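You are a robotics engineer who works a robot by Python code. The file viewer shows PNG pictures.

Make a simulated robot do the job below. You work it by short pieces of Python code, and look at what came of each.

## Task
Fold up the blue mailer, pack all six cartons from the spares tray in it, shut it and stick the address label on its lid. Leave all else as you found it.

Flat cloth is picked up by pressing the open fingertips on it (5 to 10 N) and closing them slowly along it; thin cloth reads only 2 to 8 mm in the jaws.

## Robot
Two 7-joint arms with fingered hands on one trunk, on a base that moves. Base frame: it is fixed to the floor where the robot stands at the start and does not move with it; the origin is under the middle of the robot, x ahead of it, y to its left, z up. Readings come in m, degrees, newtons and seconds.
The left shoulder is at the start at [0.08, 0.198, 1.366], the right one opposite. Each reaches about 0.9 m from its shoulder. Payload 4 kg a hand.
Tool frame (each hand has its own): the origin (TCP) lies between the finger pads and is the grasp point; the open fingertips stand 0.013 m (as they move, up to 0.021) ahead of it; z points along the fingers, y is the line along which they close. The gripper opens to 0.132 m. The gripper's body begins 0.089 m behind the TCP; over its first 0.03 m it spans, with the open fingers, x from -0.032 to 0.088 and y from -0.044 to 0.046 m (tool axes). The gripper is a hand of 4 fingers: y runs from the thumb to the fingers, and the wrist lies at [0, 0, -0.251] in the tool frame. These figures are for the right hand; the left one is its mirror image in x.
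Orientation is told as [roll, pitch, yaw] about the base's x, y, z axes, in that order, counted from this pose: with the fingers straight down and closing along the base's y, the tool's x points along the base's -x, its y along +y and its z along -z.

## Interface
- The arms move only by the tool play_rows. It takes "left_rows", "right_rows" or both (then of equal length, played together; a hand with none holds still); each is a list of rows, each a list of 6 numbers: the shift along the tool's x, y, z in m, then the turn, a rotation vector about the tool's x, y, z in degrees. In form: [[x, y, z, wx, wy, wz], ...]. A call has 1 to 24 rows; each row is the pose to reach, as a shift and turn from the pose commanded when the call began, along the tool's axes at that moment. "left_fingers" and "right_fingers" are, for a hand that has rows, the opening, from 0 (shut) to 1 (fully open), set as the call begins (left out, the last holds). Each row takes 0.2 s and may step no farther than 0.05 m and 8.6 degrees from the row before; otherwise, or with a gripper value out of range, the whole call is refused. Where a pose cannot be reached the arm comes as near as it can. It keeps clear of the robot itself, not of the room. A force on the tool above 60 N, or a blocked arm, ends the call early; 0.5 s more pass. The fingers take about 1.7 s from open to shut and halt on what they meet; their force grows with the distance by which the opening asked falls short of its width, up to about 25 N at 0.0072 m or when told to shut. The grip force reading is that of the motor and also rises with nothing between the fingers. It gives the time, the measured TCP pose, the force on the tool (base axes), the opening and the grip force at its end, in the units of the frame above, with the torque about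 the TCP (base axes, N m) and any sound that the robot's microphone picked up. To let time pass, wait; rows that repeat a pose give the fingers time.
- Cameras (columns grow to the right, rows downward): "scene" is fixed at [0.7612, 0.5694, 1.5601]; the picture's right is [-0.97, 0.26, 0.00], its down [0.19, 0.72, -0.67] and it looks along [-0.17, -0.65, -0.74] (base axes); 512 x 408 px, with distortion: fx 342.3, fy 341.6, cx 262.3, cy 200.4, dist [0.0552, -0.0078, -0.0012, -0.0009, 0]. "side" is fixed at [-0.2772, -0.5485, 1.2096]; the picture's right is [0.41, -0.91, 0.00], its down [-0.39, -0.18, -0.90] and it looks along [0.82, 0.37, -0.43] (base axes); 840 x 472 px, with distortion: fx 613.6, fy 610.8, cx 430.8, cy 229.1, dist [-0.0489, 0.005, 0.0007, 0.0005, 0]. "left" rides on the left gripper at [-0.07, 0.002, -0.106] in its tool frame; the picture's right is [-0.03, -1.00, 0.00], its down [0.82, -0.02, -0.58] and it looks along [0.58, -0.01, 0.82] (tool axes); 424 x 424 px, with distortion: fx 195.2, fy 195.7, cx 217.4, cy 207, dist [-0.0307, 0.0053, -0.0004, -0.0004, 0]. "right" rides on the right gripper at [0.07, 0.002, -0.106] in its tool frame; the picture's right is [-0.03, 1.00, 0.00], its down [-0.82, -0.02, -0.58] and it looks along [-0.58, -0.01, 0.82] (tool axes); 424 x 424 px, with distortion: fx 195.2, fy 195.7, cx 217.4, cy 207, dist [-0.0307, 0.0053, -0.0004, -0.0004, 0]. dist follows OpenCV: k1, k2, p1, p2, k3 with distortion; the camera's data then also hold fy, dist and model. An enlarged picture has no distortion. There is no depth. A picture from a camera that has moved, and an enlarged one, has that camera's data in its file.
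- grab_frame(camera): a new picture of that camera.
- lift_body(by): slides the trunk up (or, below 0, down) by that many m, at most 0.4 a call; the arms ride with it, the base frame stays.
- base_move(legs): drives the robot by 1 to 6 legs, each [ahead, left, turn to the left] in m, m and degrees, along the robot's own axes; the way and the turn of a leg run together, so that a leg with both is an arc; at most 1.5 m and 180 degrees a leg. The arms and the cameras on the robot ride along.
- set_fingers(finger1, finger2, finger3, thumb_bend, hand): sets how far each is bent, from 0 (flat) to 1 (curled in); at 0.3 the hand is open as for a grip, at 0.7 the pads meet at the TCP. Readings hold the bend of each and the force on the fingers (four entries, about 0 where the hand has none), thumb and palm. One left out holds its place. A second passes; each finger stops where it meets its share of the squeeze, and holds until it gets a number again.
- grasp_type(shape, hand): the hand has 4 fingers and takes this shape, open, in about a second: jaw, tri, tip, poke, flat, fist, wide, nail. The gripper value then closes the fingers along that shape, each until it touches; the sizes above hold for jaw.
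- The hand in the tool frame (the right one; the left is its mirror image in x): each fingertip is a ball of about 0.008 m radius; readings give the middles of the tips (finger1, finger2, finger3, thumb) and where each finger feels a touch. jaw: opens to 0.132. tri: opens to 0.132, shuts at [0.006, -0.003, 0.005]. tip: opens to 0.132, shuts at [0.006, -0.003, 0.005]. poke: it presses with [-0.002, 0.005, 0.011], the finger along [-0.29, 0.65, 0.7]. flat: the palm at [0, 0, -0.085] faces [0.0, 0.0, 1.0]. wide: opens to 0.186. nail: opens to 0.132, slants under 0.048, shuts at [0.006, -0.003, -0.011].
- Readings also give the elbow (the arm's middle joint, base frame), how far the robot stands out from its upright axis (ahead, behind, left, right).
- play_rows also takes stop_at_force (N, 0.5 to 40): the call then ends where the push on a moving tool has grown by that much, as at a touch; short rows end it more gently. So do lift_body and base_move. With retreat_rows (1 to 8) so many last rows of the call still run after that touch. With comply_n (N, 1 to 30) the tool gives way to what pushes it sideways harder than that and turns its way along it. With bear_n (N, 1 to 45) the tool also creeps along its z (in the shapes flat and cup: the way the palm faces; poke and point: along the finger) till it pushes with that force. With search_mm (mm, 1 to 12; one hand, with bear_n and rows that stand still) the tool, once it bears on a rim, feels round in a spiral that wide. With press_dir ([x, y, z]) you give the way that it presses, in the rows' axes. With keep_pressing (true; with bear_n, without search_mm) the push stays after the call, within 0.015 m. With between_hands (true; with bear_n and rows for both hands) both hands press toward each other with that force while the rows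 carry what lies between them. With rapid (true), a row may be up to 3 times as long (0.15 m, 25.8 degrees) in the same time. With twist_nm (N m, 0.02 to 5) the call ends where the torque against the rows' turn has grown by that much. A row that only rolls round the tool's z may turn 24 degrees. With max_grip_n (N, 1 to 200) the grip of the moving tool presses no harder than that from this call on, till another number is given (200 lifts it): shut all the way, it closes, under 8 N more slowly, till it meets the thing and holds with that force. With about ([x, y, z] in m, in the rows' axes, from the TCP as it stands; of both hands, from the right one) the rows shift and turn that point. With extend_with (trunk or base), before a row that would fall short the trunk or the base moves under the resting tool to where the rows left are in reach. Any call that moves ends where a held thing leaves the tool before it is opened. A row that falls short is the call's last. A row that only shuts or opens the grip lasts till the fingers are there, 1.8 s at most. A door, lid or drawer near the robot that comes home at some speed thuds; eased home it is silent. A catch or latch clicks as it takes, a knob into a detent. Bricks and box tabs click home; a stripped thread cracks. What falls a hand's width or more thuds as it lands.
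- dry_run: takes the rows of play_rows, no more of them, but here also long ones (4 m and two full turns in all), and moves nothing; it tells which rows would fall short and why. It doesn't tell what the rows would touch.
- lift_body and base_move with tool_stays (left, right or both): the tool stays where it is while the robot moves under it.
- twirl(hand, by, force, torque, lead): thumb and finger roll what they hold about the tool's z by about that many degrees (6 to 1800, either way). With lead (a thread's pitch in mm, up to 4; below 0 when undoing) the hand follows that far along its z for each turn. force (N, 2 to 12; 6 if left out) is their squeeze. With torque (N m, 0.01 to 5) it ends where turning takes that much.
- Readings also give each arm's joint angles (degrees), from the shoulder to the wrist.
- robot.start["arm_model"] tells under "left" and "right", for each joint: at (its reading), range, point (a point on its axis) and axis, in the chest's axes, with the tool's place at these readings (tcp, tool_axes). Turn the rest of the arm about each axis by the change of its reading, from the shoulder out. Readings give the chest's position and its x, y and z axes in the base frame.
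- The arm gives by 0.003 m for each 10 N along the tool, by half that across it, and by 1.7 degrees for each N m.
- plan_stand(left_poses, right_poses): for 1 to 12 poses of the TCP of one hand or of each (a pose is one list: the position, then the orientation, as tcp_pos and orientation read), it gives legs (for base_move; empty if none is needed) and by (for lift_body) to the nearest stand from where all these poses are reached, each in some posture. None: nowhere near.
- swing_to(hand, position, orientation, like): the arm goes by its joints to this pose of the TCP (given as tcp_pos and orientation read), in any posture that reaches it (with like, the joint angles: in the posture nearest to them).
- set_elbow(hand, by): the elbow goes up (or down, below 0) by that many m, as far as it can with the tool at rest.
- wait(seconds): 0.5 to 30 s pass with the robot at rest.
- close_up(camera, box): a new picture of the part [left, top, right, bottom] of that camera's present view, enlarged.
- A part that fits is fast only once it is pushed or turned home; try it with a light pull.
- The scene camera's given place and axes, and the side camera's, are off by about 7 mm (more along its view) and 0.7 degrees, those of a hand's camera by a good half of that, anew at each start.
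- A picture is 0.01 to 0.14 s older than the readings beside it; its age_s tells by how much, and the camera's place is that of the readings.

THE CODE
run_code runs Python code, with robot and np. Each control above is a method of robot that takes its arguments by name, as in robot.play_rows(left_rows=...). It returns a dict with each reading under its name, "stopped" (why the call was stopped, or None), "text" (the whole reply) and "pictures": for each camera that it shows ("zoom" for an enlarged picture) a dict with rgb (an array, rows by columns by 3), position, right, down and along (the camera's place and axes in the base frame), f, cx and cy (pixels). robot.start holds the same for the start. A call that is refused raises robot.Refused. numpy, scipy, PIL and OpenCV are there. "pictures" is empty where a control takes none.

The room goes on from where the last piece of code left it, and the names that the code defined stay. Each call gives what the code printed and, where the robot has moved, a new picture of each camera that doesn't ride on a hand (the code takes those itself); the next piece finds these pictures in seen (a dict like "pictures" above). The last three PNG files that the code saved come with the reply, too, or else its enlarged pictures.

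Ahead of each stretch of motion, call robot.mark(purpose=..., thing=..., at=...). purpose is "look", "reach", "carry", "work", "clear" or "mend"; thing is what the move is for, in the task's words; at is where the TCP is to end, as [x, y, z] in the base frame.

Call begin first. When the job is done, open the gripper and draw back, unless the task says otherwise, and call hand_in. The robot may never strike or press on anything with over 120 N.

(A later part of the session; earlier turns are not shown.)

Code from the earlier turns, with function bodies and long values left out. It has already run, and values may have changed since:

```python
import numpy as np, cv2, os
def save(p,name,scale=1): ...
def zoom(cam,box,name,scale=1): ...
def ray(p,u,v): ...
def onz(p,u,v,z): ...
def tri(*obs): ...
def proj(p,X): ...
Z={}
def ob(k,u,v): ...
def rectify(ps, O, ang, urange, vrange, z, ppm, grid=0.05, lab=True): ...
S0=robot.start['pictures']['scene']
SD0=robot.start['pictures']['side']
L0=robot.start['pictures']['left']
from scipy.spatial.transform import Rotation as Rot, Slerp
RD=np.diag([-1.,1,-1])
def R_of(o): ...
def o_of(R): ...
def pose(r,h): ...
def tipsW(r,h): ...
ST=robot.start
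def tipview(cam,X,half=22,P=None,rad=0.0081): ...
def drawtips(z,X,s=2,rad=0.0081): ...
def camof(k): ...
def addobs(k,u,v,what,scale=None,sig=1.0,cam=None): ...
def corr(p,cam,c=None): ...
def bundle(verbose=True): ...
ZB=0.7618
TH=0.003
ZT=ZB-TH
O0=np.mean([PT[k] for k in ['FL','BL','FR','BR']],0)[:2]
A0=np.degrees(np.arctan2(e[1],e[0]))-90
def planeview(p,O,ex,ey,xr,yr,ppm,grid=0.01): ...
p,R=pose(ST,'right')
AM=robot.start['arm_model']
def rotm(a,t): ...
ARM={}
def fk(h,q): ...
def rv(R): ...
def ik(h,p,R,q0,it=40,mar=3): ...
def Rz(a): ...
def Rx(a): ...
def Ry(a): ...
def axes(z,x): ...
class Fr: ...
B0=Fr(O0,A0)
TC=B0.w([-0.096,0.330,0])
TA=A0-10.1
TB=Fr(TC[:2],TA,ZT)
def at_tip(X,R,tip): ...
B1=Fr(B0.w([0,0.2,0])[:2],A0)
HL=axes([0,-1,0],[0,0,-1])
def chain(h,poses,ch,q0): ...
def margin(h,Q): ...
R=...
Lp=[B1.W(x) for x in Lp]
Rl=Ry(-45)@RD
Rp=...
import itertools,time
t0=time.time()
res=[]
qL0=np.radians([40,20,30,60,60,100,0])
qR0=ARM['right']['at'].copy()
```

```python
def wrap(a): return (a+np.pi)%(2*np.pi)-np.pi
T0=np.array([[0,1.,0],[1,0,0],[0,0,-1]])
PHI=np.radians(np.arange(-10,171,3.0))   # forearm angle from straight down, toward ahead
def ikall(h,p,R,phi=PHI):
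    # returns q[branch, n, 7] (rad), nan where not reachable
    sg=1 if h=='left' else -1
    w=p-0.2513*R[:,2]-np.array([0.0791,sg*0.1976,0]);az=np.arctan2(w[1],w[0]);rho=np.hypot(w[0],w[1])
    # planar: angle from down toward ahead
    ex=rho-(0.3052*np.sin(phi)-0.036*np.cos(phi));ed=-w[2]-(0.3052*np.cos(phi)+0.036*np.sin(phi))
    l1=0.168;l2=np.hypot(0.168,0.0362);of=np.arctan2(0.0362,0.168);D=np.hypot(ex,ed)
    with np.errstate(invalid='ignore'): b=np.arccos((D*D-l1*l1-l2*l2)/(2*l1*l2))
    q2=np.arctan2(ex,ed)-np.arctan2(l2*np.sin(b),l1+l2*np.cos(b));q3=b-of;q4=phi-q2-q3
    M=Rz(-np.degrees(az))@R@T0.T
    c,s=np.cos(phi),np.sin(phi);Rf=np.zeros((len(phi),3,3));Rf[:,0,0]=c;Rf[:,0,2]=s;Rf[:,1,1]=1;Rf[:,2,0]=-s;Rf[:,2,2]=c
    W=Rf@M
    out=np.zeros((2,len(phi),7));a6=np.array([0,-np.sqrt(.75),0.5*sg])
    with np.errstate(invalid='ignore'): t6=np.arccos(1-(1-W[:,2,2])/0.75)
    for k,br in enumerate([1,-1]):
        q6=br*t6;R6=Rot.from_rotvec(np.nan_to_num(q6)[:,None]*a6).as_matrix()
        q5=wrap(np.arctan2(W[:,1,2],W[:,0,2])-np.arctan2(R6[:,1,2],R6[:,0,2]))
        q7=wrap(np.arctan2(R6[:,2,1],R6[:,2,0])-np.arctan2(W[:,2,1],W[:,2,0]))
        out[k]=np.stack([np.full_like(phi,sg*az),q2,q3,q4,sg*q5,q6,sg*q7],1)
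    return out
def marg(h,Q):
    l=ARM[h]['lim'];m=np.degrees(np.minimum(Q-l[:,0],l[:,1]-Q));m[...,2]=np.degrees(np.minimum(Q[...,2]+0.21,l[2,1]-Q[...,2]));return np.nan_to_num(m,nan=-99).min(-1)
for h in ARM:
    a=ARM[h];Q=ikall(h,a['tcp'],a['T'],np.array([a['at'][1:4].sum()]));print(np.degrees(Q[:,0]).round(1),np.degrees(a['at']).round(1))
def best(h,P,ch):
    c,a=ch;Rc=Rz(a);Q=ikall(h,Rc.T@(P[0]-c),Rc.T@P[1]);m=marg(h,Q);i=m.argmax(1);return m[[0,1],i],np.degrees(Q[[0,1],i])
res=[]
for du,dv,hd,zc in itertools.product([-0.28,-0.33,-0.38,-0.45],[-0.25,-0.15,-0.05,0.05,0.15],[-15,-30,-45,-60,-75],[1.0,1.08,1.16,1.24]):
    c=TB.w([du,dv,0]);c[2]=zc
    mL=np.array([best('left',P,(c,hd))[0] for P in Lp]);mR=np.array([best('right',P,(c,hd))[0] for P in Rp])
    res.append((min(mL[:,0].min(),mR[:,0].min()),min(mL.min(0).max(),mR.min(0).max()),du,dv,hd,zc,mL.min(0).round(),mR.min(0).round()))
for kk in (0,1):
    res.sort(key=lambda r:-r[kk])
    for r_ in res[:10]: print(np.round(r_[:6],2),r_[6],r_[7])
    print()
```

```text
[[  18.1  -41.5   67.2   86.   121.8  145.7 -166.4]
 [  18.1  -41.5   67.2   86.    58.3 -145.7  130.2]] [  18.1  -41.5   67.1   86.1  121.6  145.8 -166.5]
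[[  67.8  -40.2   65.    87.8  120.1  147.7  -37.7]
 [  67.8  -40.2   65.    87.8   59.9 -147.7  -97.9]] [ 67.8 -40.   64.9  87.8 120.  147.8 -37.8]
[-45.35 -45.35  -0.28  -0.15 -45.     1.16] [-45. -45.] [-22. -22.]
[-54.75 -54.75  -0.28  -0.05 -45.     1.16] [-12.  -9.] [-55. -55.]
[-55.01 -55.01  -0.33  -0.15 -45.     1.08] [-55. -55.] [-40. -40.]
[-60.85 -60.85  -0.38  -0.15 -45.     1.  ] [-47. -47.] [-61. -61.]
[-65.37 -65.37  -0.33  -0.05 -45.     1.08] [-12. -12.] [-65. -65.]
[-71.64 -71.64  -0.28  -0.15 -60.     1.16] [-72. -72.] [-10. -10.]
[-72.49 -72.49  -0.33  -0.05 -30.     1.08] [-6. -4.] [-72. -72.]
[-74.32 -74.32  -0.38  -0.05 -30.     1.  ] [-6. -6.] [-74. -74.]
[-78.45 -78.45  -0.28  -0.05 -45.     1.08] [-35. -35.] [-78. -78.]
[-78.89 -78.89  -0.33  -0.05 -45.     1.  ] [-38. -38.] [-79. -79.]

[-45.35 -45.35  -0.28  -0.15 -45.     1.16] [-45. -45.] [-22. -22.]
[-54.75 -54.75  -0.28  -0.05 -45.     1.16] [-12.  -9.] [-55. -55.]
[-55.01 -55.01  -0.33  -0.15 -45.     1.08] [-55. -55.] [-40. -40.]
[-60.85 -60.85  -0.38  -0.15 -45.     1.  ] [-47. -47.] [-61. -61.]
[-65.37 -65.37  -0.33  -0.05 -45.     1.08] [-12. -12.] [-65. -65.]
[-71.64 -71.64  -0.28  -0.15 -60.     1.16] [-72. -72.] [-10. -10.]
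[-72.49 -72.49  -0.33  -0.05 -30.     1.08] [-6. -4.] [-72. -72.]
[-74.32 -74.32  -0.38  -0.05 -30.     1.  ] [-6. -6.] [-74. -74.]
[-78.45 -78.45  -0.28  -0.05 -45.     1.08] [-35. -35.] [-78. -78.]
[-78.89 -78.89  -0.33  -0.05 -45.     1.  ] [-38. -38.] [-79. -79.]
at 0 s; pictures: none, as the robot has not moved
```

```python
def show(h,Ps,ch):
    for P in Ps:
        m,Q=best(h,P,ch);print(m.round(),Q[0].round(),Q[1][4:].round())
c=TB.w([-0.33,-0.05,0]);c[2]=1.1
show('left',Lp,(c,-45));print();show('right',Rp,(c,-45))
# reach map of a hand in the arm's plane: margin for tool pitch (0 = down, 90 = level ahead)
for pit in [0,20,45,70,90]:
    print('pitch',pit,' rows: wrist below shoulder; cols: wrist ahead .15...65')
    for dz in [-0.1,0,0.1,0.2,0.3,0.4,0.5]:
        R=Ry(-pit)@RD
        print(dz,[int(marg('right',ikall('right',np.array([0.079+r_,-0.1976,-dz])+0.2513*R[:,2],R)).max()) for r_ in np.arange(0.15,0.66,0.05)])
```

```text
[23. 31.] [  19.   14.   19.   38. -132.  119. -149.] [ 128. -119.  111.]
[ 7. 32.] [  19.   16.   44.    9. -132.  118.  163.] [ 129. -118.   72.]
[33. 34.] [  19.    6.   40.   43. -130.  119.  139.] [ 130. -119.   39.]
[33. 34.] [  19.   -1.   45.   46. -131.  119.  139.] [ 130. -119.   36.]
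[21. 28.] [  28.  -32.   17.   92. -143.  133.   27.] [ 136. -133.  -54.]
[17. 22.] [  32.  -44.   22.  105. -147.  141.   73.] [ 142. -141.    2.]
[21. 19.] [  31.  -45.   24.  116. -142.  139.  132.] [ 145. -139.   59.]
[24. 23.] [  28.  -42.   27.  110. -139.  134.  135.] [ 141. -134.   55.]
[-9. -8.] [ 47. -12.  77.  -6. 173. 168. -24.] [ 149. -168.  -48.]
[-8.  7.] [ 28. -23.  57.  94. 171. 172.  37.] [ 134. -155.   -7.]
[1. 1.] [ -2. -37.  94.  71. 146. 156.  56.] [  99. -156.    9.]
[-5. -5.] [-16. -36. 100.  56. 101. 168.  39.] [  79. -168.   17.]

[-0. 38.] [ 25.  -1.   3. 135. 164. 121.  24.] [  60. -109.  -83.]
[22. 27.] [-22. -37.  45. 120. 142. 100.  67.] [  24. -100.  -51.]
[1. 1.] [-18. -22.  94.  45. 112. 157.  28.] [  68. -157.  -17.]
[-62. -62.] [ 38.  35.  82. -60. 150. 164.  52.] [ 119. -164.   21.]
[-99. -99.] [  23.   nan   nan   nan -147.   82.   58.] [ 80. -82. -75.]
pitch 0  rows: wrist below shoulder; cols: wrist ahead .15...65
-0.1 [-85, -90, -87, -65, -49, -32, -14, -6, -3, 7, -99]
0 [-42, -36, -30, -32, -26, -15, -4, 7, 14, 19, -99]
0.1 [-7, -4, 1, 0, 3, 7, 15, 22, 27, 32, -99]
0.2 [13, 15, 19, 23, 26, 27, 33, 38, 38, 18, -99]
0.3 [23, 29, 31, 38, 43, 47, 48, 34, 24, -99, -99]
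0.4 [25, 32, 35, 43, 48, 42, 31, 14, -99, -99, -99]
0.5 [32, 35, 43, 37, 27, 16, -99, -99, -99, -99, -99]
pitch 20  rows: wrist below shoulder; cols: wrist ahead .15...65
-0.1 [-36, -33, -33, -26, -15, -3, 9, 19, 25, 30, -99]
0 [-8, 0, -1, 3, 5, 12, 19, 31, 36, 32, -99]
0.1 [13, 19, 22, 25, 25, 31, 36, 44, 43, 32, -99]
0.2 [13, 24, 31, 40, 45, 50, 48, 49, 38, 18, -99]
0.3 [23, 29, 31, 38, 48, 52, 48, 34, 24, -99, -99]
0.4 [25, 32, 35, 43, 48, 42, 31, 14, -99, -99, -99]
0.5 [32, 35, 43, 37, 27, 16, -99, -99, -99, -99, -99]
pitch 45  rows: wrist below shoulder; cols: wrist ahead .15...65
-0.1 [-6, -4, 4, 11, 20, 27, 38, 47, 41, 30, -99]
0 [18, 23, 27, 31, 36, 42, 47, 51, 44, 32, -99]
0.1 [13, 23, 34, 42, 46, 48, 52, 51, 43, 32, -99]
0.2 [13, 24, 31, 40, 50, 52, 48, 49, 38, 18, -99]
0.3 [23, 29, 31, 38, 48, 52, 48, 34, 24, -99, -99]
0.4 [25, 32, 35, 43, 48, 42, 31, 14, -99, -99, -99]
0.5 [32, 35, 43, 37, 27, 16, -99, -99, -99, -99, -99]
pitch 70  rows: wrist below shoulder; cols: wrist ahead .15...65
-0.1 [0, 9, 23, 39, 47, 53, 49, 49, 41, 30, -99]
0 [18, 26, 33, 39, 45, 51, 49, 51, 44, 32, -99]
0.1 [13, 23, 34, 42, 46, 48, 52, 51, 43, 32, -99]
0.2 [13, 24, 31, 40, 50, 52, 48, 49, 38, 18, -99]
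0.3 [23, 29, 31, 38, 48, 52, 48, 34, 24, -99, -99]
0.4 [25, 32, 35, 43, 48, 42, 31, 14, -99, -99, -99]
0.5 [32, 35, 43, 37, 27, 16, -99, -99, -99, -99, -99]
pitch 90  rows: wrist below shoulder; cols: wrist ahead .15...65
-0.1 [0, 9, 23, 42, 47, 53, 49, 49, 41, 30, -99]
0 [18, 26, 33, 39, 45, 51, 49, 51, 44, 32, -99]
0.1 [13, 23, 34, 42, 46, 48, 52, 51, 43, 32, -99]
0.2 [13, 24, 31, 40, 50, 52, 48, 49, 38, 18, -99]
0.3 [23, 29, 31, 38, 48, 52, 48, 34, 24, -99, -99]
0.4 [25, 32, 35, 43, 48, 42, 31, 14, -99, -99, -99]
0.5 [32, 35, 43, 37, 27, 16, -99, -99, -99, -99, -99]
at 0 s; pictures: none, as the robot has not moved
```

```python
res=[]
for du,dv,hd,zc in itertools.product([-0.2,-0.28,-0.33,-0.38,-0.45],[0.05,0.12,0.2,0.28],[-30,-45,-60,-75,-90],[1.08,1.14,1.2,1.26]):
    if np.hypot(du,max(dv,0))<0.33: continue
    c=TB.w([du,dv,0]);c[2]=zc
    mL=np.array([best('left',P,(c,hd))[0] for P in Lp]);mR=np.array([best('right',P,(c,hd))[0] for P in Rp[:3]])
    res.append((min(mL[:,0].min(),mR[:,0].min()),min(mL.min(0).max(),mR.min(0).max()),du,dv,hd,zc,mL.min(0).round(),mR.min(0).round(),c[:2].round(2)))
for kk in (0,1):
    res.sort(key=lambda r:-r[kk])
    for r_ in res[:12]: print(np.round(r_[:6],2),*r_[6:])
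    print()
```

```text
[  3.69   3.69  -0.2    0.28 -75.     1.26] [ 4. -1.] [ 5. 31.] [0.84 0.67]
[  3.37   7.32  -0.28   0.28 -90.     1.2 ] [7. 6.] [ 3. 24.] [0.78 0.72]
[  1.37   6.81  -0.33   0.28 -75.     1.2 ] [ 7. -6.] [ 1. 30.] [0.74 0.76]
[  1.12  15.64  -0.38   0.2  -90.     1.2 ] [ 8. 17.] [ 1. 16.] [0.65 0.73]
[  0.82   6.56  -0.28   0.28 -75.     1.2 ] [ 7. -5.] [ 1. 33.] [0.78 0.72]
[  0.19   6.6   -0.28   0.28 -60.     1.2 ] [ 7. -9.] [ 0. 28.] [0.78 0.72]
[ -0.8    3.35  -0.38   0.2  -75.     1.2 ] [3. 3.] [-1. 33.] [0.65 0.73]
[ -0.86   7.5   -0.28   0.2  -60.     1.2 ] [ 7. -4.] [-1. 23.] [0.73 0.67]
[ -1.05   0.73  -0.2    0.28 -60.     1.2 ] [-1.  1.] [-1. 22.] [0.84 0.67]
[ -1.35   4.14  -0.33   0.28 -90.     1.14] [ 4. -5.] [-1. 16.] [0.74 0.76]
[ -1.62   8.96  -0.33   0.2  -75.     1.2 ] [9. 7.] [-2. 33.] [0.69 0.7 ]
[ -1.74  19.7   -0.38   0.28 -75.     1.14] [ 1. 20.] [-2. 25.] [0.71 0.79]

[ -4.9   21.87  -0.33   0.28 -60.     1.14] [ 3. 23.] [-5. 22.] [0.74 0.76]
[ -1.74  19.7   -0.38   0.28 -75.     1.14] [ 1. 20.] [-2. 25.] [0.71 0.79]
[ -7.5   18.47  -0.38   0.2  -60.     1.14] [ 1. 18.] [-7. 28.] [0.65 0.73]
[ -6.25  18.03  -0.33   0.12 -60.     1.2 ] [ 8. 18.] [-6. 28.] [0.64 0.64]
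[ -5.95  15.69  -0.38   0.28 -60.     1.08] [ 1. 16.] [-6. 20.] [0.71 0.79]
[  1.12  15.64  -0.38   0.2  -90.     1.2 ] [ 8. 17.] [ 1. 16.] [0.65 0.73]
[ -2.93  15.32  -0.45   0.2  -60.     1.08] [ 1. 15.] [-3. 22.] [0.6  0.78]
[ -4.82  15.32  -0.33   0.28 -60.     1.08] [-1. 15.] [-5. 15.] [0.74 0.76]
[ -7.66  14.65  -0.33   0.2  -60.     1.14] [ 3. 15.] [-8. 18.] [0.69 0.7 ]
[ -5.89  12.43  -0.33   0.2  -45.     1.14] [ 1. 21.] [-6. 12.] [0.69 0.7 ]
[ -3.81  12.36  -0.2    0.28 -75.     1.2 ] [-4. 12.] [ 0. 26.] [0.84 0.67]
[ -6.78  12.31  -0.33   0.05 -60.     1.2 ] [-7. 12.] [-1. 28.] [0.59 0.59]
at 0 s; pictures: none, as the robot has not moved
```

```python
HU,HV,HW,HE=0.0815,0.1257,0.0755,0.1227
def mm(a): return np.array(a,float)/1000
def mir(a): a=np.array(a);return a*[1,-1]
def flipu(a): a=np.array(a);return a*[-1,1]
earB=mm([[84.3,122.7],[84.3,196],[88,200],[139,200],[151,175],[154.5,122.7]])
dust=mm([[159,115],[160,124],[165,135],[176,147],[196,163],[226,181],[286,181],[309,115]])
outer=mm([[-83,125.7],[83,125.7],[83,201.3],[-83,201.3]]);strip=mm([[-79,201.3],[79,201.3],[79,207.7],[-79,207.7]])
inner=mm([[-79,207.7],[79,207.7],[76,280.7],[59,280.7],[57,284],[29,284],[27,280.7],[-27,280.7],[-29,284],[-57,284],[-59,280.7],[-76,280.7]])
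# name: parent, polygon (flat u,v), hinge point, axis (positive = fold up)
PAN={'base':(None,mm([[-81.5,-125.7],[81.5,-125.7],[81.5,125.7],[-81.5,125.7]]),None,None),
'B':('base',mm([[81.5,-122.7],[157,-122.7],[157,122.7],[81.5,122.7]]),[HU,0],[0,-1]),
'F':('base',mm([[-81.5,-122.7],[-157,-122.7],[-157,122.7],[-81.5,122.7]]),[-HU,0],[0,1]),
'eBL':('B',earB,[0,HE],[1,0]),'eBR':('B',mir(earB),[0,-HE],[-1,0]),'eFL':('F',flipu(earB),[0,HE],[1,0]),'eFR':('F',mir(flipu(earB)),[0,-HE],[-1,0]),
'oL':('base',outer,[0,HV],[1,0]),'sL':('oL',strip,[0,.2013],[1,0]),'iL':('sL',inner,[0,.2077],[1,0]),
'oR':('base',mir(outer),[0,-HV],[-1,0]),'sR':('oR',mir(strip),[0,-.2013],[-1,0]),'iR':('sR',mir(inner),[0,-.2077],[-1,0]),
'lid':('B',mm([[157,-115],[316.5,-115],[316.5,115],[157,115]]),[.157,0],[0,-1]),
'dL':('lid',dust,[0,.115],[1,0]),'dR':('lid',mir(dust),[0,-.115],[-1,0]),
'tuck':('lid',mm([[316.5,-110.5],[363,-110.5],[378,-104],[385.5,-88],[385.5,88],[378,104],[363,110.5],[316.5,110.5]]),[.3165,0],[0,-1])}
def panT(ang):
    T={}
    for k,(par,poly,hp,ax) in PAN.items():
        if par is None: T[k]=(np.eye(3),np.zeros(3));continue
        Q=rotm(np.array([ax[0],ax[1],0.]),np.radians(ang.get(k,0)));h=np.array([hp[0],hp[1],-TH/2]);R,t=T[par]
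        T[k]=(R@Q,R@(h-Q@h)+t)
    return T
def ppt(ang,k,uv,z=0.):   # box-frame place of a point of the flat blank (z=0 inner face, -TH outer face)
    R,t=panT(ang)[k];uv=np.atleast_2d(uv);return np.c_[uv,np.full(len(uv),z)]@R.T+t
def overlay(p,B,ang,s=2,faces=(0.,),gam=0.8,only=None):
    im=cv2.resize(p['rgb'],None,fx=s,fy=s,interpolation=cv2.INTER_CUBIC);im=(255*(im/255.)**gam).astype(np.uint8);ov=im.copy()
    for k in (only or PAN):
        for z in faces:
            X=B.w(ppt(ang,k,PAN[k][1],z));X=np.concatenate([np.linspace(a,b,6) for a,b in zip(X,np.roll(X,-1,0))])
            if (((X-p['position'])@p['along'])<0.02).any(): continue
            q=(proj(p,X)+.5)*s-.5
            if np.abs(q).max()<1e4: cv2.polylines(ov,[(q*16).astype(np.int32)],True,(255,60,0),1,cv2.LINE_AA,4)
    return cv2.addWeighted(ov,.7,im,.3,0)
def finger2d(ty,tz=0.005):
    b=np.array([0.029,-0.092]);L=[0.052,0.034,0.024];d=np.array([ty,tz])-b
    qs=np.radians(np.arange(0,80,0.25));e=L[0]+L[1]*np.exp(-1j*qs)+L[2]*np.exp(-2j*qs);i=np.abs(np.abs(e)-np.hypot(*d)).argmin()
    a=np.arctan2(d[0],d[1])-np.angle(e[i]);J=[b]
    for k in range(3): J.append(J[-1]+L[k]*np.array([np.sin(a-k*qs[i]),np.cos(a-k*qs[i])]))
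    return np.array(J)
from functools import lru_cache
@lru_cache(None)
def handS(h,op):
    J=finger2d(op/2+0.008);S=[];N=[]
    for sx in (1,-1):
        for sy in (1,-1):
            for k,(r0,r1) in enumerate([(.0105,.0098),(.0098,.009),(.009,.0082)]):
                for t in np.linspace(0,1,7)[1:]:
                    y,z=J[k]+(J[k+1]-J[k])*t;S.append([sx*.018,sy*y,z,r0+(r1-r0)*t]);N.append('f%+d%+d.%d'%(sx,sy,k if t<1 or k<2 else 3))
    for x in np.linspace(-.024,.024,5):
        for y in np.linspace(-.036,.036,7):
            for z in (-.097,-.112,-.13): S.append([x,y,z,.011]);N.append('palm')
    for z,r_ in [(-.14,.04),(-.165,.033),(-.19,.038),(-.22,.044),(-.251,.048)]: S.append([0,0,z,r_]);N.append('wrist')
    sg=1 if h=='right' else -1
    for x,z,r_ in [(.075,-.114,.018),(.078,-.123,.016),(.05,-.12,.01)]: S.append([sg*x,0,z,r_]);N.append('cam')
    return np.array(S),np.array(N)
def handW(h,op,P):
    S,N=handS(h,round(op,3));return P[0]+S[:,:3]@P[1].T,S[:,3],N
def dpoly(xy,poly):
    a=poly;b=np.roll(poly,-1,0);ab=b-a;t=np.clip(((xy[:,None]-a)*ab).sum(-1)/(ab**2).sum(-1),0,1)
    d=np.linalg.norm(xy[:,None]-a-t[...,None]*ab,axis=-1).min(1)
    with np.errstate(divide='ignore',invalid='ignore'):
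        cr=((a[:,1]>xy[:,None,1])!=(b[:,1]>xy[:,None,1]))&(xy[:,None,0]<a[:,0]+(xy[:,None,1]-a[:,1])*ab[:,0]/ab[:,1])
    return np.where(cr.sum(1)%2==1,0,d)
def clear(h,op,P,ang,B=None,lim=0.012):
    X,r_,N=handW(h,op,P);T=panT(ang);out={}
    for k in PAN:
        R,t=T[k];x=(X-t)@R;d=np.hypot(dpoly(x[:,:2],PAN[k][1]),np.maximum(np.abs(x[:,2]+TH/2)-TH/2,0))-r_
        if d.min()<lim: out[k]=(round(d.min()*1000,1),str(N[d.argmin()]))
    if B is not None:
        x=TB.l(B.w(X));q=np.abs(x-[0.3,-0.498,-0.2])-[0.3,0.498,0.2];d=np.linalg.norm(np.maximum(q,0),axis=1)+np.minimum(q.max(1),0)-r_
        if d.min()<lim: out['table']=(round(d.min()*1000,1),str(N[d.argmin()]))
    return out
def hh(opL,PL,opR,PR):
    a,ra,Na=handW('left',opL,PL);b,rb,Nb=handW('right',opR,PR);d=np.linalg.norm(a[:,None]-b,axis=-1)-ra[:,None]-rb;i,j=np.unravel_index(d.argmin(),d.shape);return round(d.min()*1000),str(Na[i]),str(Nb[j])
print(finger2d(.074),finger2d(.008),finger2d(.04))
B1=Fr(B0.w([-0.015,0.203,0])[:2],A0)
def wallpose(side,th,op=0.132,r=0.061,v=0.112):
    # left hand level from the left; the outer finger of its leading pair pushes the wall's outer face
    roll=np.interp(th,[-20,0,100,140],[-15,-15,85,100]);ty=op/2+0.008
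    sg=1 if side=='B' else -1
    R=Ry(sg*(90-roll))@Rz(sg*np.interp(th,[0,140],[-4,-4]))@HL
    X=ppt({side:th},side,[sg*(HU+r),v],-TH-0.009)[0]
    return at_tip(X,R,[-0.018,-sg*ty,0.005])
for side in 'BF':
    for th in [0,30,60,90,110,130]:
        P=wallpose(side,th);print(side,th,P[0],P[1][:,2],clear('left',.132,P,{side:th} if side=='B' else {'B':88,'F':th},B1))
PRlean=at_tip([-0.01,-0.035,0.008],Ry(-45)@RD,[0.018,0,0.005])
for th in [0,120,130,135]: print(th,clear('right',.11,PRlean,{'B':th},B1))
```

```text
[[ 0.029  -0.092 ]
 [ 0.0608 -0.0508]
 [ 0.0727 -0.019 ]
 [ 0.074   0.005 ]] [[ 0.029  -0.092 ]
 [ 0.0394 -0.0411]
 [ 0.0273 -0.0093]
 [ 0.008   0.005 ]] [[ 0.029  -0.092 ]
 [ 0.0566 -0.0479]
 [ 0.0548 -0.0139]
 [ 0.04    0.005 ]]
B 0 [ 0.1059  0.1118 -0.079 ] [ 0.0181 -0.9976  0.0674] {'B': (np.float64(-8.2), 'f+1-1.3'), 'eBL': (np.float64(-7.5), 'f+1-1.2'), 'lid': (np.float64(8.9), 'f-1-1.3'), 'dL': (np.float64(10.8), 'f-1-1.3'), 'table': (np.float64(-6.7), 'f+1+1.3')}
B 30 [ 0.1414  0.1118 -0.0564] [-0.0181 -0.9976  0.0674] {'B': (np.float64(-8.2), 'f+1-1.3'), 'eBL': (np.float64(-7.5), 'f+1-1.2'), 'lid': (np.float64(8.9), 'f-1-1.3'), 'dL': (np.float64(10.8), 'f-1-1.3'), 'table': (np.float64(6.2), 'f+1+1.3')}
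B 60 [ 0.1608  0.1118 -0.0191] [-0.0493 -0.9976  0.0493] {'B': (np.float64(-8.2), 'f+1-1.3'), 'eBL': (np.float64(-7.5), 'f+1-1.2'), 'lid': (np.float64(8.9), 'f-1-1.3'), 'dL': (np.float64(10.8), 'f-1-1.3')}
B 90 [0.159  0.1118 0.0229] [-0.0674 -0.9976  0.0181] {'B': (np.float64(-8.2), 'f+1-1.3'), 'eBL': (np.float64(-7.5), 'f+1-1.2'), 'lid': (np.float64(8.9), 'f-1-1.3'), 'dL': (np.float64(10.8), 'f-1-1.3')}
B 110 [0.1443 0.1118 0.0398] [-0.0697 -0.9976  0.0015] {'B': (np.float64(-8.4), 'f+1-1.2'), 'eBL': (np.float64(-9.0), 'f+1-1.1'), 'lid': (np.float64(8.9), 'f-1-1.3'), 'dL': (np.float64(10.8), 'f-1-1.3')}
B 130 [0.126  0.1118 0.0422] [-0.0693 -0.9976 -0.0076] {'base': (np.float64(7.8), 'f+1-1.2'), 'B': (np.float64(-1.7), 'f+1-1.2'), 'eBL': (np.float64(-9.5), 'f+1-1.1'), 'oL': (np.float64(7.5), 'f+1-1.1'), 'lid': (np.float64(8.9), 'f-1-1.3'), 'dL': (np.float64(10.8), 'f-1-1.3')}
F 0 [-0.1059  0.1118 -0.079 ] [-0.0181 -0.9976  0.0674] {'F': (np.float64(-8.2), 'f+1+1.3'), 'eFL': (np.float64(-7.5), 'f+1+1.2'), 'table': (np.float64(-23.9), 'f+1-1.3')}
F 30 [-0.1414  0.1118 -0.0564] [ 0.0181 -0.9976  0.0674] {'F': (np.float64(-8.2), 'f+1+1.3'), 'eFL': (np.float64(-7.5), 'f+1+1.2')}
F 60 [-0.1608  0.1118 -0.0191] [ 0.0493 -0.9976  0.0493] {'F': (np.float64(-8.2), 'f+1+1.3'), 'eFL': (np.float64(-7.5), 'f+1+1.2')}
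F 90 [-0.159   0.1118  0.0229] [ 0.0674 -0.9976  0.0181] {'F': (np.float64(-8.2), 'f+1+1.3'), 'eFL': (np.float64(-7.5), 'f+1+1.2')}
F 110 [-0.1443  0.1118  0.0398] [ 0.0697 -0.9976  0.0015] {'F': (np.float64(-8.4), 'f+1+1.2'), 'eFL': (np.float64(-9.0), 'f+1+1.1')}
F 130 [-0.126   0.1118  0.0422] [ 0.0693 -0.9976 -0.0076] {'base': (np.float64(7.8), 'f+1+1.2'), 'F': (np.float64(-1.7), 'f+1+1.2'), 'eFL': (np.float64(-9.5), 'f+1+1.1'), 'oL': (np.float64(7.5), 'f+1+1.1'), 'table': (np.float64(10.8), 'f+1+1.2')}
0 {'base': (np.float64(-0.2), 'f+1+1.3'), 'table': (np.float64(2.8), 'f+1+1.3')}
120 {'base': (np.float64(-0.2), 'f+1+1.3'), 'table': (np.float64(2.8), 'f+1+1.3')}
130 {'base': (np.float64(-0.2), 'f+1+1.3'), 'table': (np.float64(2.8), 'f+1+1.3')}
135 {'base': (np.float64(-0.2), 'f+1+1.3'), 'lid': (np.float64(-1.5), 'wrist'), 'tuck': (np.float64(-5.5), 'wrist'), 'table': (np.float64(2.8), 'f+1+1.3')}
at 0 s; pictures: none, as the robot has not moved
```

```python
def clr(*a,**k): return {x:(float(y[0]),y[1]) for x,y in clear(*a,**k).items()}
def wallpose(side,th,op=0.132,r=0.062,v=0.112,lead=8):
    roll=th+lead;ty=op/2+0.008;sg=1 if side=='B' else -1
    R=Ry(sg*(90-roll))@Rz(-sg*4)@HL
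    X=ppt({side:th},side,[sg*(HU+r),v],-TH-0.009)[0]
    return at_tip(X,R,[-0.018,-sg*ty,0.005])
for side in 'BF':
    for th in [-10,0,30,60,90,110,130]:
        P=wallpose(side,th);print(side,th,P[0],clr('left',.132,P,{side:th} if side=='B' else {'B':88,'F':th},B1))
def earpose(side,th,op=0.132,r=0.055,z=0.04,pit=12,wall=90):
    sg=1 if side=='B' else -1;ty=op/2+0.008;k='e'+side+'L'
    R=Rx(pit)@HL
    X=ppt({side:wall,k:th},k,[sg*(HU+z),HE+r],-TH-0.009)[0]
    return at_tip(X,R,[0,-sg*ty,0.005])
for side in 'FB':
    for th in [0,30,60,90,120]:
        P=earpose(side,th);print(side,th,P[0],clr('left',.132,P,{'B':90,'F':90,'e'+side+'L':th},B1))
```

```text
B -10 [ 0.1202  0.1118 -0.0961] {'B': (0.8, 'f-1-1.3'), 'eBL': (1.9, 'f-1-1.2'), 'lid': (8.0, 'f-1-1.3'), 'dL': (9.8, 'f-1-1.2'), 'table': (-1.4, 'f+1+1.3')}
B 0 [ 0.136   0.1118 -0.088 ] {'B': (0.8, 'f-1-1.3'), 'eBL': (1.9, 'f-1-1.2'), 'lid': (8.0, 'f-1-1.3'), 'dL': (9.8, 'f-1-1.2'), 'table': (3.6, 'f+1+1.3')}
B 30 [ 0.1719  0.1118 -0.0491] {'B': (0.8, 'f-1-1.3'), 'eBL': (1.9, 'f-1-1.2'), 'lid': (8.0, 'f-1-1.3'), 'dL': (9.8, 'f-1-1.2'), 'table': (11.0, 'f+1-1.3')}
B 60 [0.1836 0.1118 0.0025] {'B': (0.8, 'f-1-1.3'), 'eBL': (1.9, 'f-1-1.2'), 'lid': (8.0, 'f-1-1.3'), 'dL': (9.8, 'f-1-1.2')}
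B 90 [0.168  0.1118 0.053 ] {'B': (0.8, 'f-1-1.3'), 'eBL': (1.9, 'f-1-1.2'), 'lid': (8.0, 'f-1-1.3'), 'dL': (9.8, 'f-1-1.2')}
B 110 [0.1441 0.1118 0.0793] {'B': (0.8, 'f-1-1.3'), 'eBL': (1.9, 'f-1-1.2'), 'lid': (8.0, 'f-1-1.3'), 'dL': (9.8, 'f-1-1.2')}
B 130 [0.1127 0.1118 0.0958] {'B': (0.8, 'f-1-1.3'), 'eBL': (1.9, 'f-1-1.2'), 'lid': (8.0, 'f-1-1.3'), 'dL': (9.8, 'f-1-1.2')}
F -10 [-0.1202  0.1118 -0.0961] {'F': (0.8, 'f-1+1.3'), 'eFL': (1.9, 'f-1+1.2'), 'table': (5.7, 'f+1-1.3')}
F 0 [-0.136   0.1118 -0.088 ] {'F': (0.8, 'f-1+1.3'), 'eFL': (1.9, 'f-1+1.2')}
F 30 [-0.1719  0.1118 -0.0491] {'F': (0.8, 'f-1+1.3'), 'eFL': (1.9, 'f-1+1.2')}
F 60 [-0.1836  0.1118  0.0025] {'F': (0.8, 'f-1+1.3'), 'eFL': (1.9, 'f-1+1.2')}
F 90 [-0.168   0.1118  0.053 ] {'F': (0.8, 'f-1+1.3'), 'eFL': (1.9, 'f-1+1.2')}
F 110 [-0.1441  0.1118  0.0793] {'F': (0.8, 'f-1+1.3'), 'eFL': (1.9, 'f-1+1.2')}
F 130 [-0.1127  0.1118  0.0958] {'F': (0.8, 'f-1+1.3'), 'eFL': (1.9, 'f-1+1.2')}
F 0 [-0.166   0.1826  0.0395] {'eFL': (0.8, 'f-1+1.3')}
F 30 [-0.1371  0.1805  0.0395] {'eFL': (-1.1, 'f-1+1.3')}
F 60 [-0.1131  0.1642  0.0395] {'eFL': (-2.4, 'f-1+1.3')}
F 90 [-0.1005  0.1381  0.0395] {'eFL': (-2.9, 'f-1+1.3')}
F 120 [-0.1026  0.1092  0.0395] {'eFL': (-2.4, 'f-1+1.3')}
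B 0 [0.166  0.1826 0.0395] {'eBL': (0.8, 'f-1-1.3')}
B 30 [0.1371 0.1805 0.0395] {'eBL': (-1.1, 'f-1-1.3')}
B 60 [0.1131 0.1642 0.0395] {'eBL': (-2.4, 'f-1-1.3')}
B 90 [0.1005 0.1381 0.0395] {'eBL': (-2.9, 'f-1-1.3')}
B 120 [0.1026 0.1092 0.0395] {'eBL': (-2.4, 'f-1-1.3')}
at 0 s; pictures: none, as the robot has not moved
```

```python
HS=axes([0,-1,0],[1,0,0])
Lp=[wallpose('B',t) for t in (-8,30,60,90,130)]+[wallpose('F',t) for t in (-8,30,60,90,130)]+[earpose(s,t) for s in 'FB' for t in (0,110)]
nA=len(Lp)
for pit,v,z in [(0,0.245,-0.04),(10,0.21,0.07),(15,0.135,0.116),(60,0.087,0.088),(90,0.11,0.02)]:
    Lp.append(at_tip([0,v,z],Rx(pit)@HS,[0,0.028,0.005]))
Lp=[B1.W(x) for x in Lp]
PRv=at_tip([0,-0.035,0.008],RD,[0,0,0.005])
Rp=[B0.W(PRlean),B1.W(PRlean),B1.W(PRv)]
res=[]
for du,dv,hd,zc in itertools.product([-0.28,-0.33,-0.38,-0.43],[-0.05,0.02,0.08,0.14,0.2],[-40,-50,-60,-70],[1.08,1.12,1.16,1.2,1.24]):
    c=TB.w([du,dv,0]);c[2]=zc
    mL=np.array([best('left',P,(c,hd))[0][1] for P in Lp]);mR=np.array([best('right',P,(c,hd))[0][1] for P in Rp])
    res.append((min(mL.min(),mR.min()),du,dv,hd,zc,mL.astype(int),mR.astype(int),c[:2].round(2)))
res.sort(key=lambda r:-r[0])
for r_ in res[:25]: print(np.round(r_[:5],2),*r_[5:])
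```

```text
[ 15.13  -0.38   0.2  -60.     1.12] [25 20 32 42 48 30 25 28 22 28 15 29 52 52 36 35 40 28 15] [52 46 21] [0.65 0.73]
[ 13.78  -0.38   0.2  -70.     1.16] [17 16 29 40 50 22 13 17 20 24 18 24 50 49 38 33 37 32 15] [42 49 28] [0.65 0.73]
[ 13.54  -0.33   0.14 -50.     1.16] [13 13 30 39 49 25 16 18 21 24 17 24 52 50 37 35 37 31 15] [52 28 15] [0.65 0.66]
[ 11.88  -0.38   0.14 -70.     1.16] [17 18 29 42 48 29 20 15 18 17 12 25 51 47 34 35 36 28 11] [47 50 27] [0.61 0.69]
[  9.66  -0.43   0.2  -60.     1.08] [20  9 25 37 48 37 30 29 26 34 22 38 50 50 42 41 50 26 15] [44 51 20] [0.62 0.77]
[  9.39  -0.33   0.08 -50.     1.16] [16 17 30 39 47 30 20 16 16 17  9 25 50 49 33 37 36 26 11] [51 26 15] [0.61 0.61]
[  8.19  -0.28   0.14 -40.     1.16] [17 22 29 43 52 20  8  8 20 24 11 24 48 47 38 31 36 33 15] [42 17  8] [0.69 0.62]
[  7.88  -0.28   0.08 -40.     1.16] [23 21 32 43 48 28 20 16 10 18 11 23 49 45 33 33 35 29 10] [43 11  7] [0.65 0.58]
[  7.39  -0.33   0.14 -50.     1.12] [30 28 37 46 51 30 20 22 17 19 13 26 48 48 34 33 34 23  7] [49 29  7] [0.65 0.66]
[  7.39  -0.38   0.14 -60.     1.12] [23 23 32 42 51 31 20 17 17 21 10 28 53 50 35 35 37 24  7] [49 43 18] [0.61 0.69]
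[  7.39  -0.38   0.2  -50.     1.08] [25 20 29 38 52 36 30 30 27 34 20 37 49 49 41 41 47 27 15] [51 44  7] [0.65 0.73]
[  7.39  -0.38   0.2  -60.     1.08] [30 30 35 45 52 33 28 24 25 24 13 29 48 48 37 36 38 22  7] [53 47 15] [0.65 0.73]
[  7.39  -0.38   0.2  -70.     1.12] [30 28 39 48 50 27 22 22 19 19 13 27 50 47 33 32 34 24  7] [45 52 23] [0.65 0.73]
[  7.39  -0.43   0.14 -60.     1.08] [23 16 23 39 50 34 26 25 23 28 16 34 49 47 36 42 47 18  7] [51 48 19] [0.58 0.72]
[  7.39  -0.43   0.14 -70.     1.12] [19 12 27 38 48 31 22 19 16 25 15 28 46 51 35 40 41 20  7] [45 47 27] [0.58 0.72]
[  7.39  -0.43   0.2  -70.     1.08] [30 25 33 44 48 33 26 25 23 25 16 31 50 52 39 41 42 20  7] [37 50 21] [0.62 0.77]
[  7.39  -0.33   0.2  -50.     1.12] [24 24 31 42 52 25 18 28 26 28 15 29 47 50 33 33 38 30 15] [51 36  7] [0.69 0.7 ]
[  6.83  -0.38   0.08 -70.     1.16] [18 16 30 38 41 31 18 11 16 19  6 24 44 48 19 24 36 21  7] [49 46 27] [0.57 0.64]
[  6.64  -0.38   0.14 -50.     1.08] [27 25 28 41 49 33 24 25 21 25 17 31 48 53 38 41 43 18  7] [48 39  6] [0.61 0.69]
[  5.57  -0.33   0.08 -60.     1.16] [23 28 37 40 44 24 16 16  8 13  5 19 47 44 23 28 31 26  7] [47 31 16] [0.61 0.61]
[  4.55  -0.43   0.08 -70.     1.12] [18  5 25 36 42 31 20 17 19 22 18 28 46 50 25 30 42 14  4] [51 50 27] [0.54 0.68]
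[  3.62  -0.43   0.2  -70.     1.12] [14  3 26 36 52 31 26 23 22 28 17 30 46 49 39 38 43 25 15] [34 53 27] [0.62 0.77]
[  3.25  -0.33   0.14 -60.     1.12] [35 35 40 45 48 23 16 14 13 14  4 21 51 45 31 31 30 21  3] [51 36  9] [0.65 0.66]
[  3.21  -0.38   0.08 -60.     1.12] [23 23 32 40 44 30 22 11 13 20 12 24 47 50 29 34 37 18  3] [51 41 16] [0.57 0.64]
[  3.12  -0.38   0.14 -70.     1.12] [30 28 39 43 49 28 15 11 15 16  8 21 49 48 31 33 33 18  3] [48 48 22] [0.61 0.69]
at 0 s; pictures: none, as the robot has not moved
```

```python
save(rectify([L0],(0,0),0,(-1.2,1.2),(-0.8,1.8),0.0,400,0.2),'a1.png')
print(onz(L0,166,185,0),onz(L0,150,242,0))
save(robot.close_up(camera='side',box=[0,0,420,472])['pictures']['zoom'],'a2.png',1.5)
save(robot.close_up(camera='left',box=[0,0,230,424])['pictures']['zoom'],'a3.png',2.2)
```

```text
[-0.1568  0.5846  0.    ] [-0.6463  0.7671  0.    ]
at 0 s; pictures: a1.png, a2.png, a3.png
```

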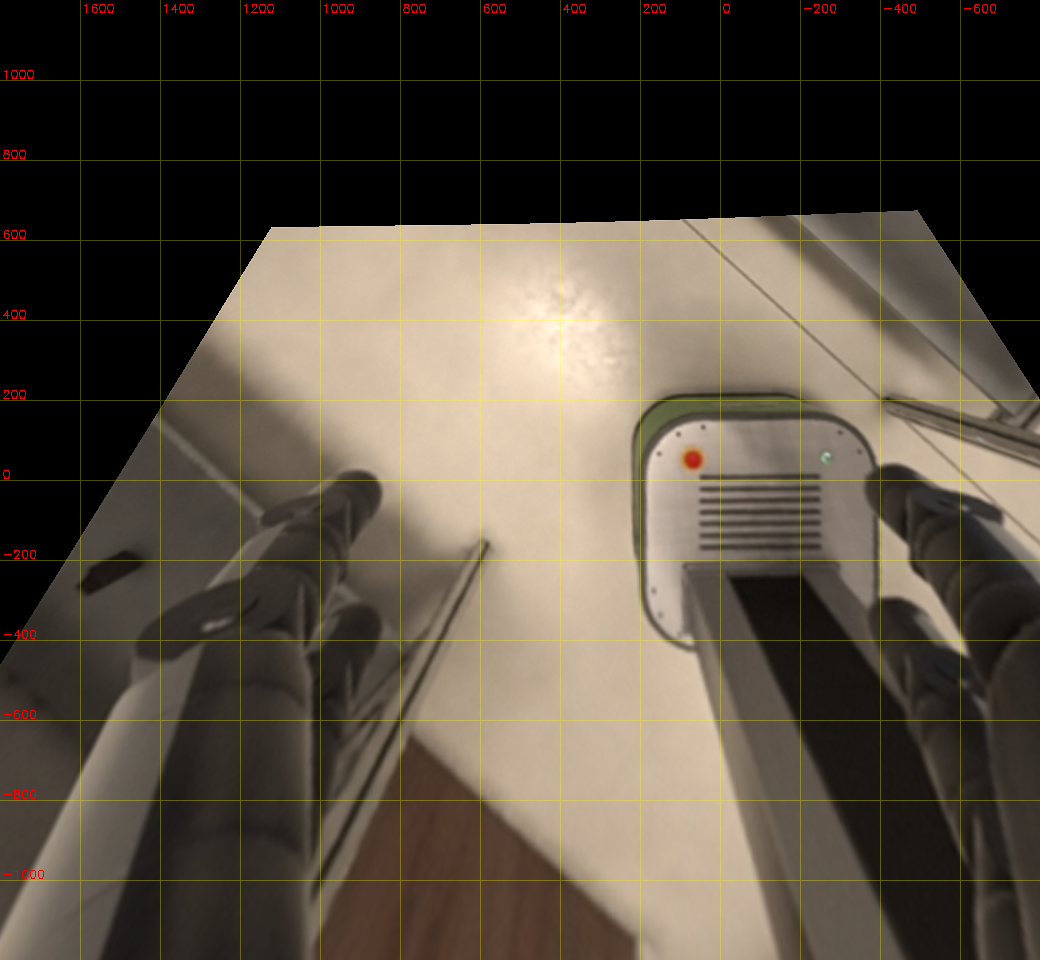

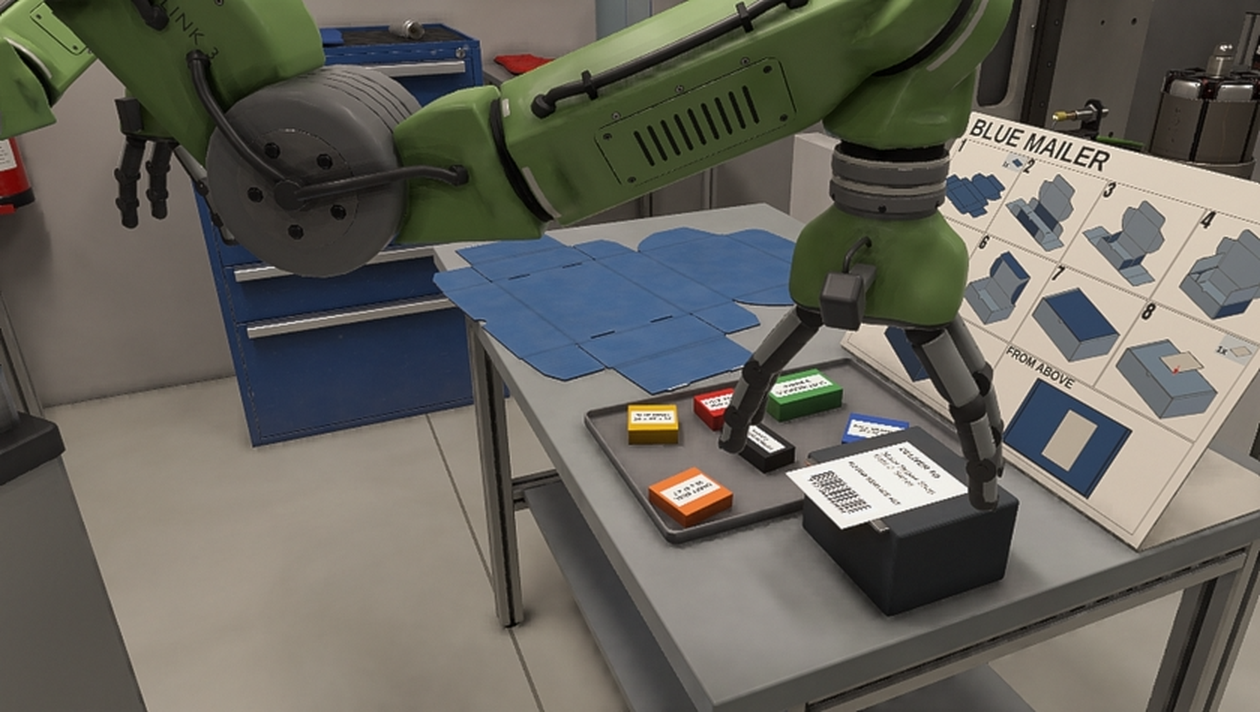

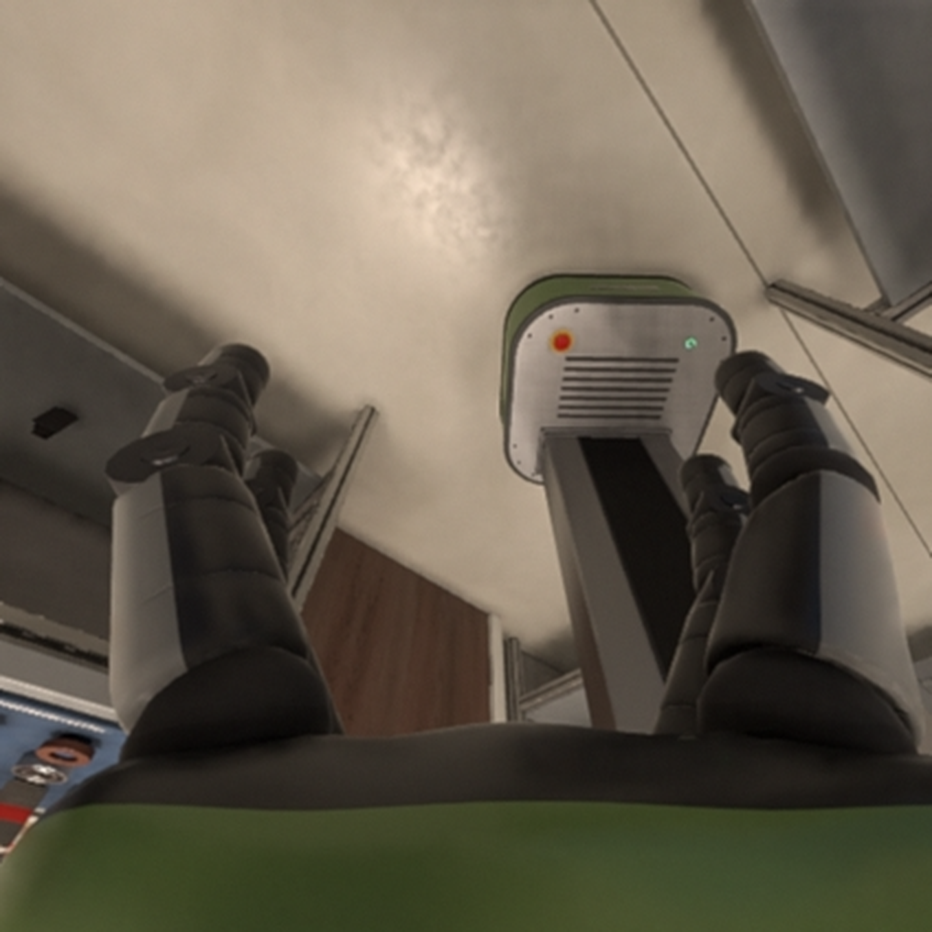

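```python
LAST=[robot.start]
def keep(r,brief=True):
    LAST[0]=r
    if r.get('stopped'): print('STOPPED:',r['stopped'])
    for ln in r['text'].split('\n'):
        if not any(ln.startswith(k) for k in ('left_','right_','time_s','trunk','robot x','stands','chest')): print('|',ln)
    return r
def twist(d,turn):
    t=np.radians(turn)
    if abs(t)<1e-6: return [float(d[0]),float(d[1]),0.]
    V=np.array([[np.sin(t),-(1-np.cos(t))],[1-np.cos(t),np.sin(t)]])/t;a=np.linalg.solve(V,d[:2]);return [float(a[0]),float(a[1]),float(turn)]
goal=TB.w([-0.38,0.19,0])[:2];print(goal)
mid=TB.w([-0.37,-0.52,0])[:2]
legs=[twist(mid,-60),twist((Rz(60)[:2,:2]@(goal-mid)),0)];print(legs)
robot.mark(purpose='reach',thing='blue mailer',at=[float(x) for x in B0.w([0,-0.035,0.17])])
r=keep(robot.base_move(legs=legs));print(r['text'])
```

```text
[0.6469 0.7258]
[[0.05375798024109246, 0.26923932919305105, -60.0], [-0.22099284158685734, 0.6748052785562412, 0.0]]
time_s: 6.4
left_tcp_pos: [1.0606, 0.5651, 0.9305]
left_orientation: [0.0, 0.0, -59.5]
left_wrist_force: [0.5, -0.4, 0.6]
left_ft_torque: [-0.01, 0.02, 0.02]
left_opening: 0.1321
left_grasp_force: 0.0
left_shape: jaw
left_bend: [0.3, 0.3, 0.3, 0.3]
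left_finger forces: [0.0, 0.0, 0.0, 0.1, 0.0, 0.0]
left_fingertips: [[-0.0182, 0.0741, 0.0049], [0.0174, 0.0746, 0.0051], [0.0178, -0.0737, 0.0052], [-0.0176, -0.0743, 0.0048]]
left_joint angles: [18.1, -41.5, 67.1, 86.1, 121.6, 145.8, -166.5]
left_elbow: [0.8369, 0.7613, 1.1039]
right_tcp_pos: [0.3242, 0.3264, 0.9329]
right_orientation: [-0.2, 0.1, -59.4]
right_wrist_force: [0.0, 0.5, -0.2]
right_ft_torque: [-0.02, -0.02, -0.03]
right_opening: 0.1321
right_grasp_force: 0.1
right_shape: jaw
right_bend: [0.3, 0.3, 0.3, 0.3]
right_finger forces: [0.0, 0.1, 0.0, 0.1, 0.0, 0.1]
right_fingertips: [[0.018, 0.0742, 0.005], [-0.0184, 0.0746, 0.0052], [-0.0181, -0.074, 0.005], [0.0178, -0.0739, 0.0051]]
right_joint angles: [67.8, -40.0, 64.9, 87.8, 120.0, 147.8, -37.8]
right_elbow: [0.5046, 0.5623, 1.1007]
trunk travel left (down, up): [-0.775, 0.065]
robot x, y, heading: [0.63, 0.7261, -59.6]
stands out: [0.451, 0.275, 0.373, 0.548]
chest position: [0.632, 0.7283, 1.3642]
chest axes: [[0.5076, -0.8616, -0.0001], [0.8616, 0.5076, -0.0017], [0.0015, 0.0008, 1.0]]
at 6 s; pictures: scene, side
```

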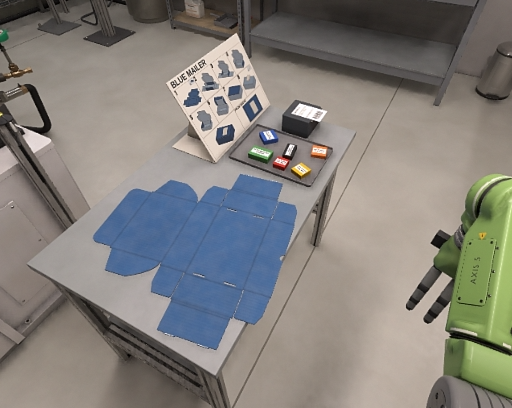

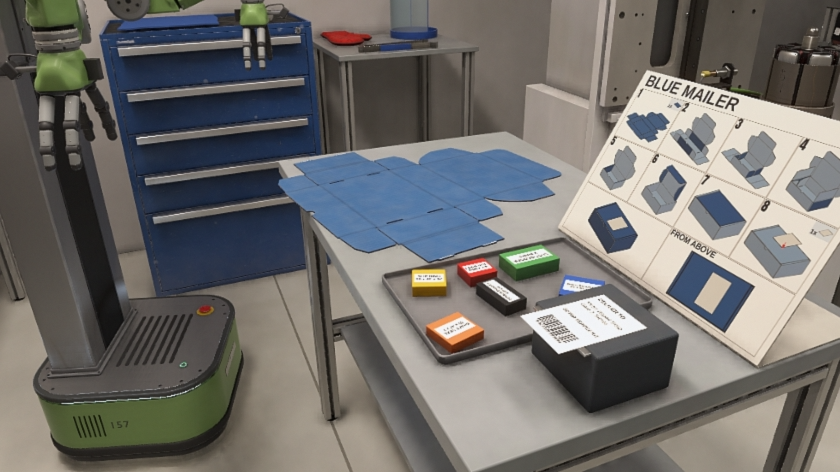

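```python
CAM0={'scene':S0,'side':SD0}
def zoomX(cam,X,half=12,corrected=True):
    base=corr(CAM0[cam],cam) if cam in CAM0 else corr(robot.grab_frame(camera=cam)['pictures'][cam],cam)
    q=proj(base,X);h,w=base['rgb'].shape[:2]
    box=[max(0,q[:,0].min()-half),max(0,q[:,1].min()-half),min(w,q[:,0].max()+half),min(h,q[:,1].max()+half)]
    z=robot.close_up(camera=cam,box=[int(b) for b in box])['pictures']['zoom']
    return corr(z,cam) if corrected else z
r=LAST[0];tl,tr=tipsW(r,'left'),tipsW(r,'right')
Z['c8']=zoomX('scene',tr,25,False);save(drawtips(corr(Z['c8'],'scene'),tr),'a1.png')
Z['s9']=zoomX('side',tr,15,False);save(drawtips(corr(Z['s9'],'side'),tr,1.5),'a2.png')
Z['s10']=zoomX('side',tl,22,False);save(drawtips(corr(Z['s10'],'side'),tl,1.5),'a3.png')
```

```text
at 6 s; pictures: a1.png, a2.png, a3.png
```

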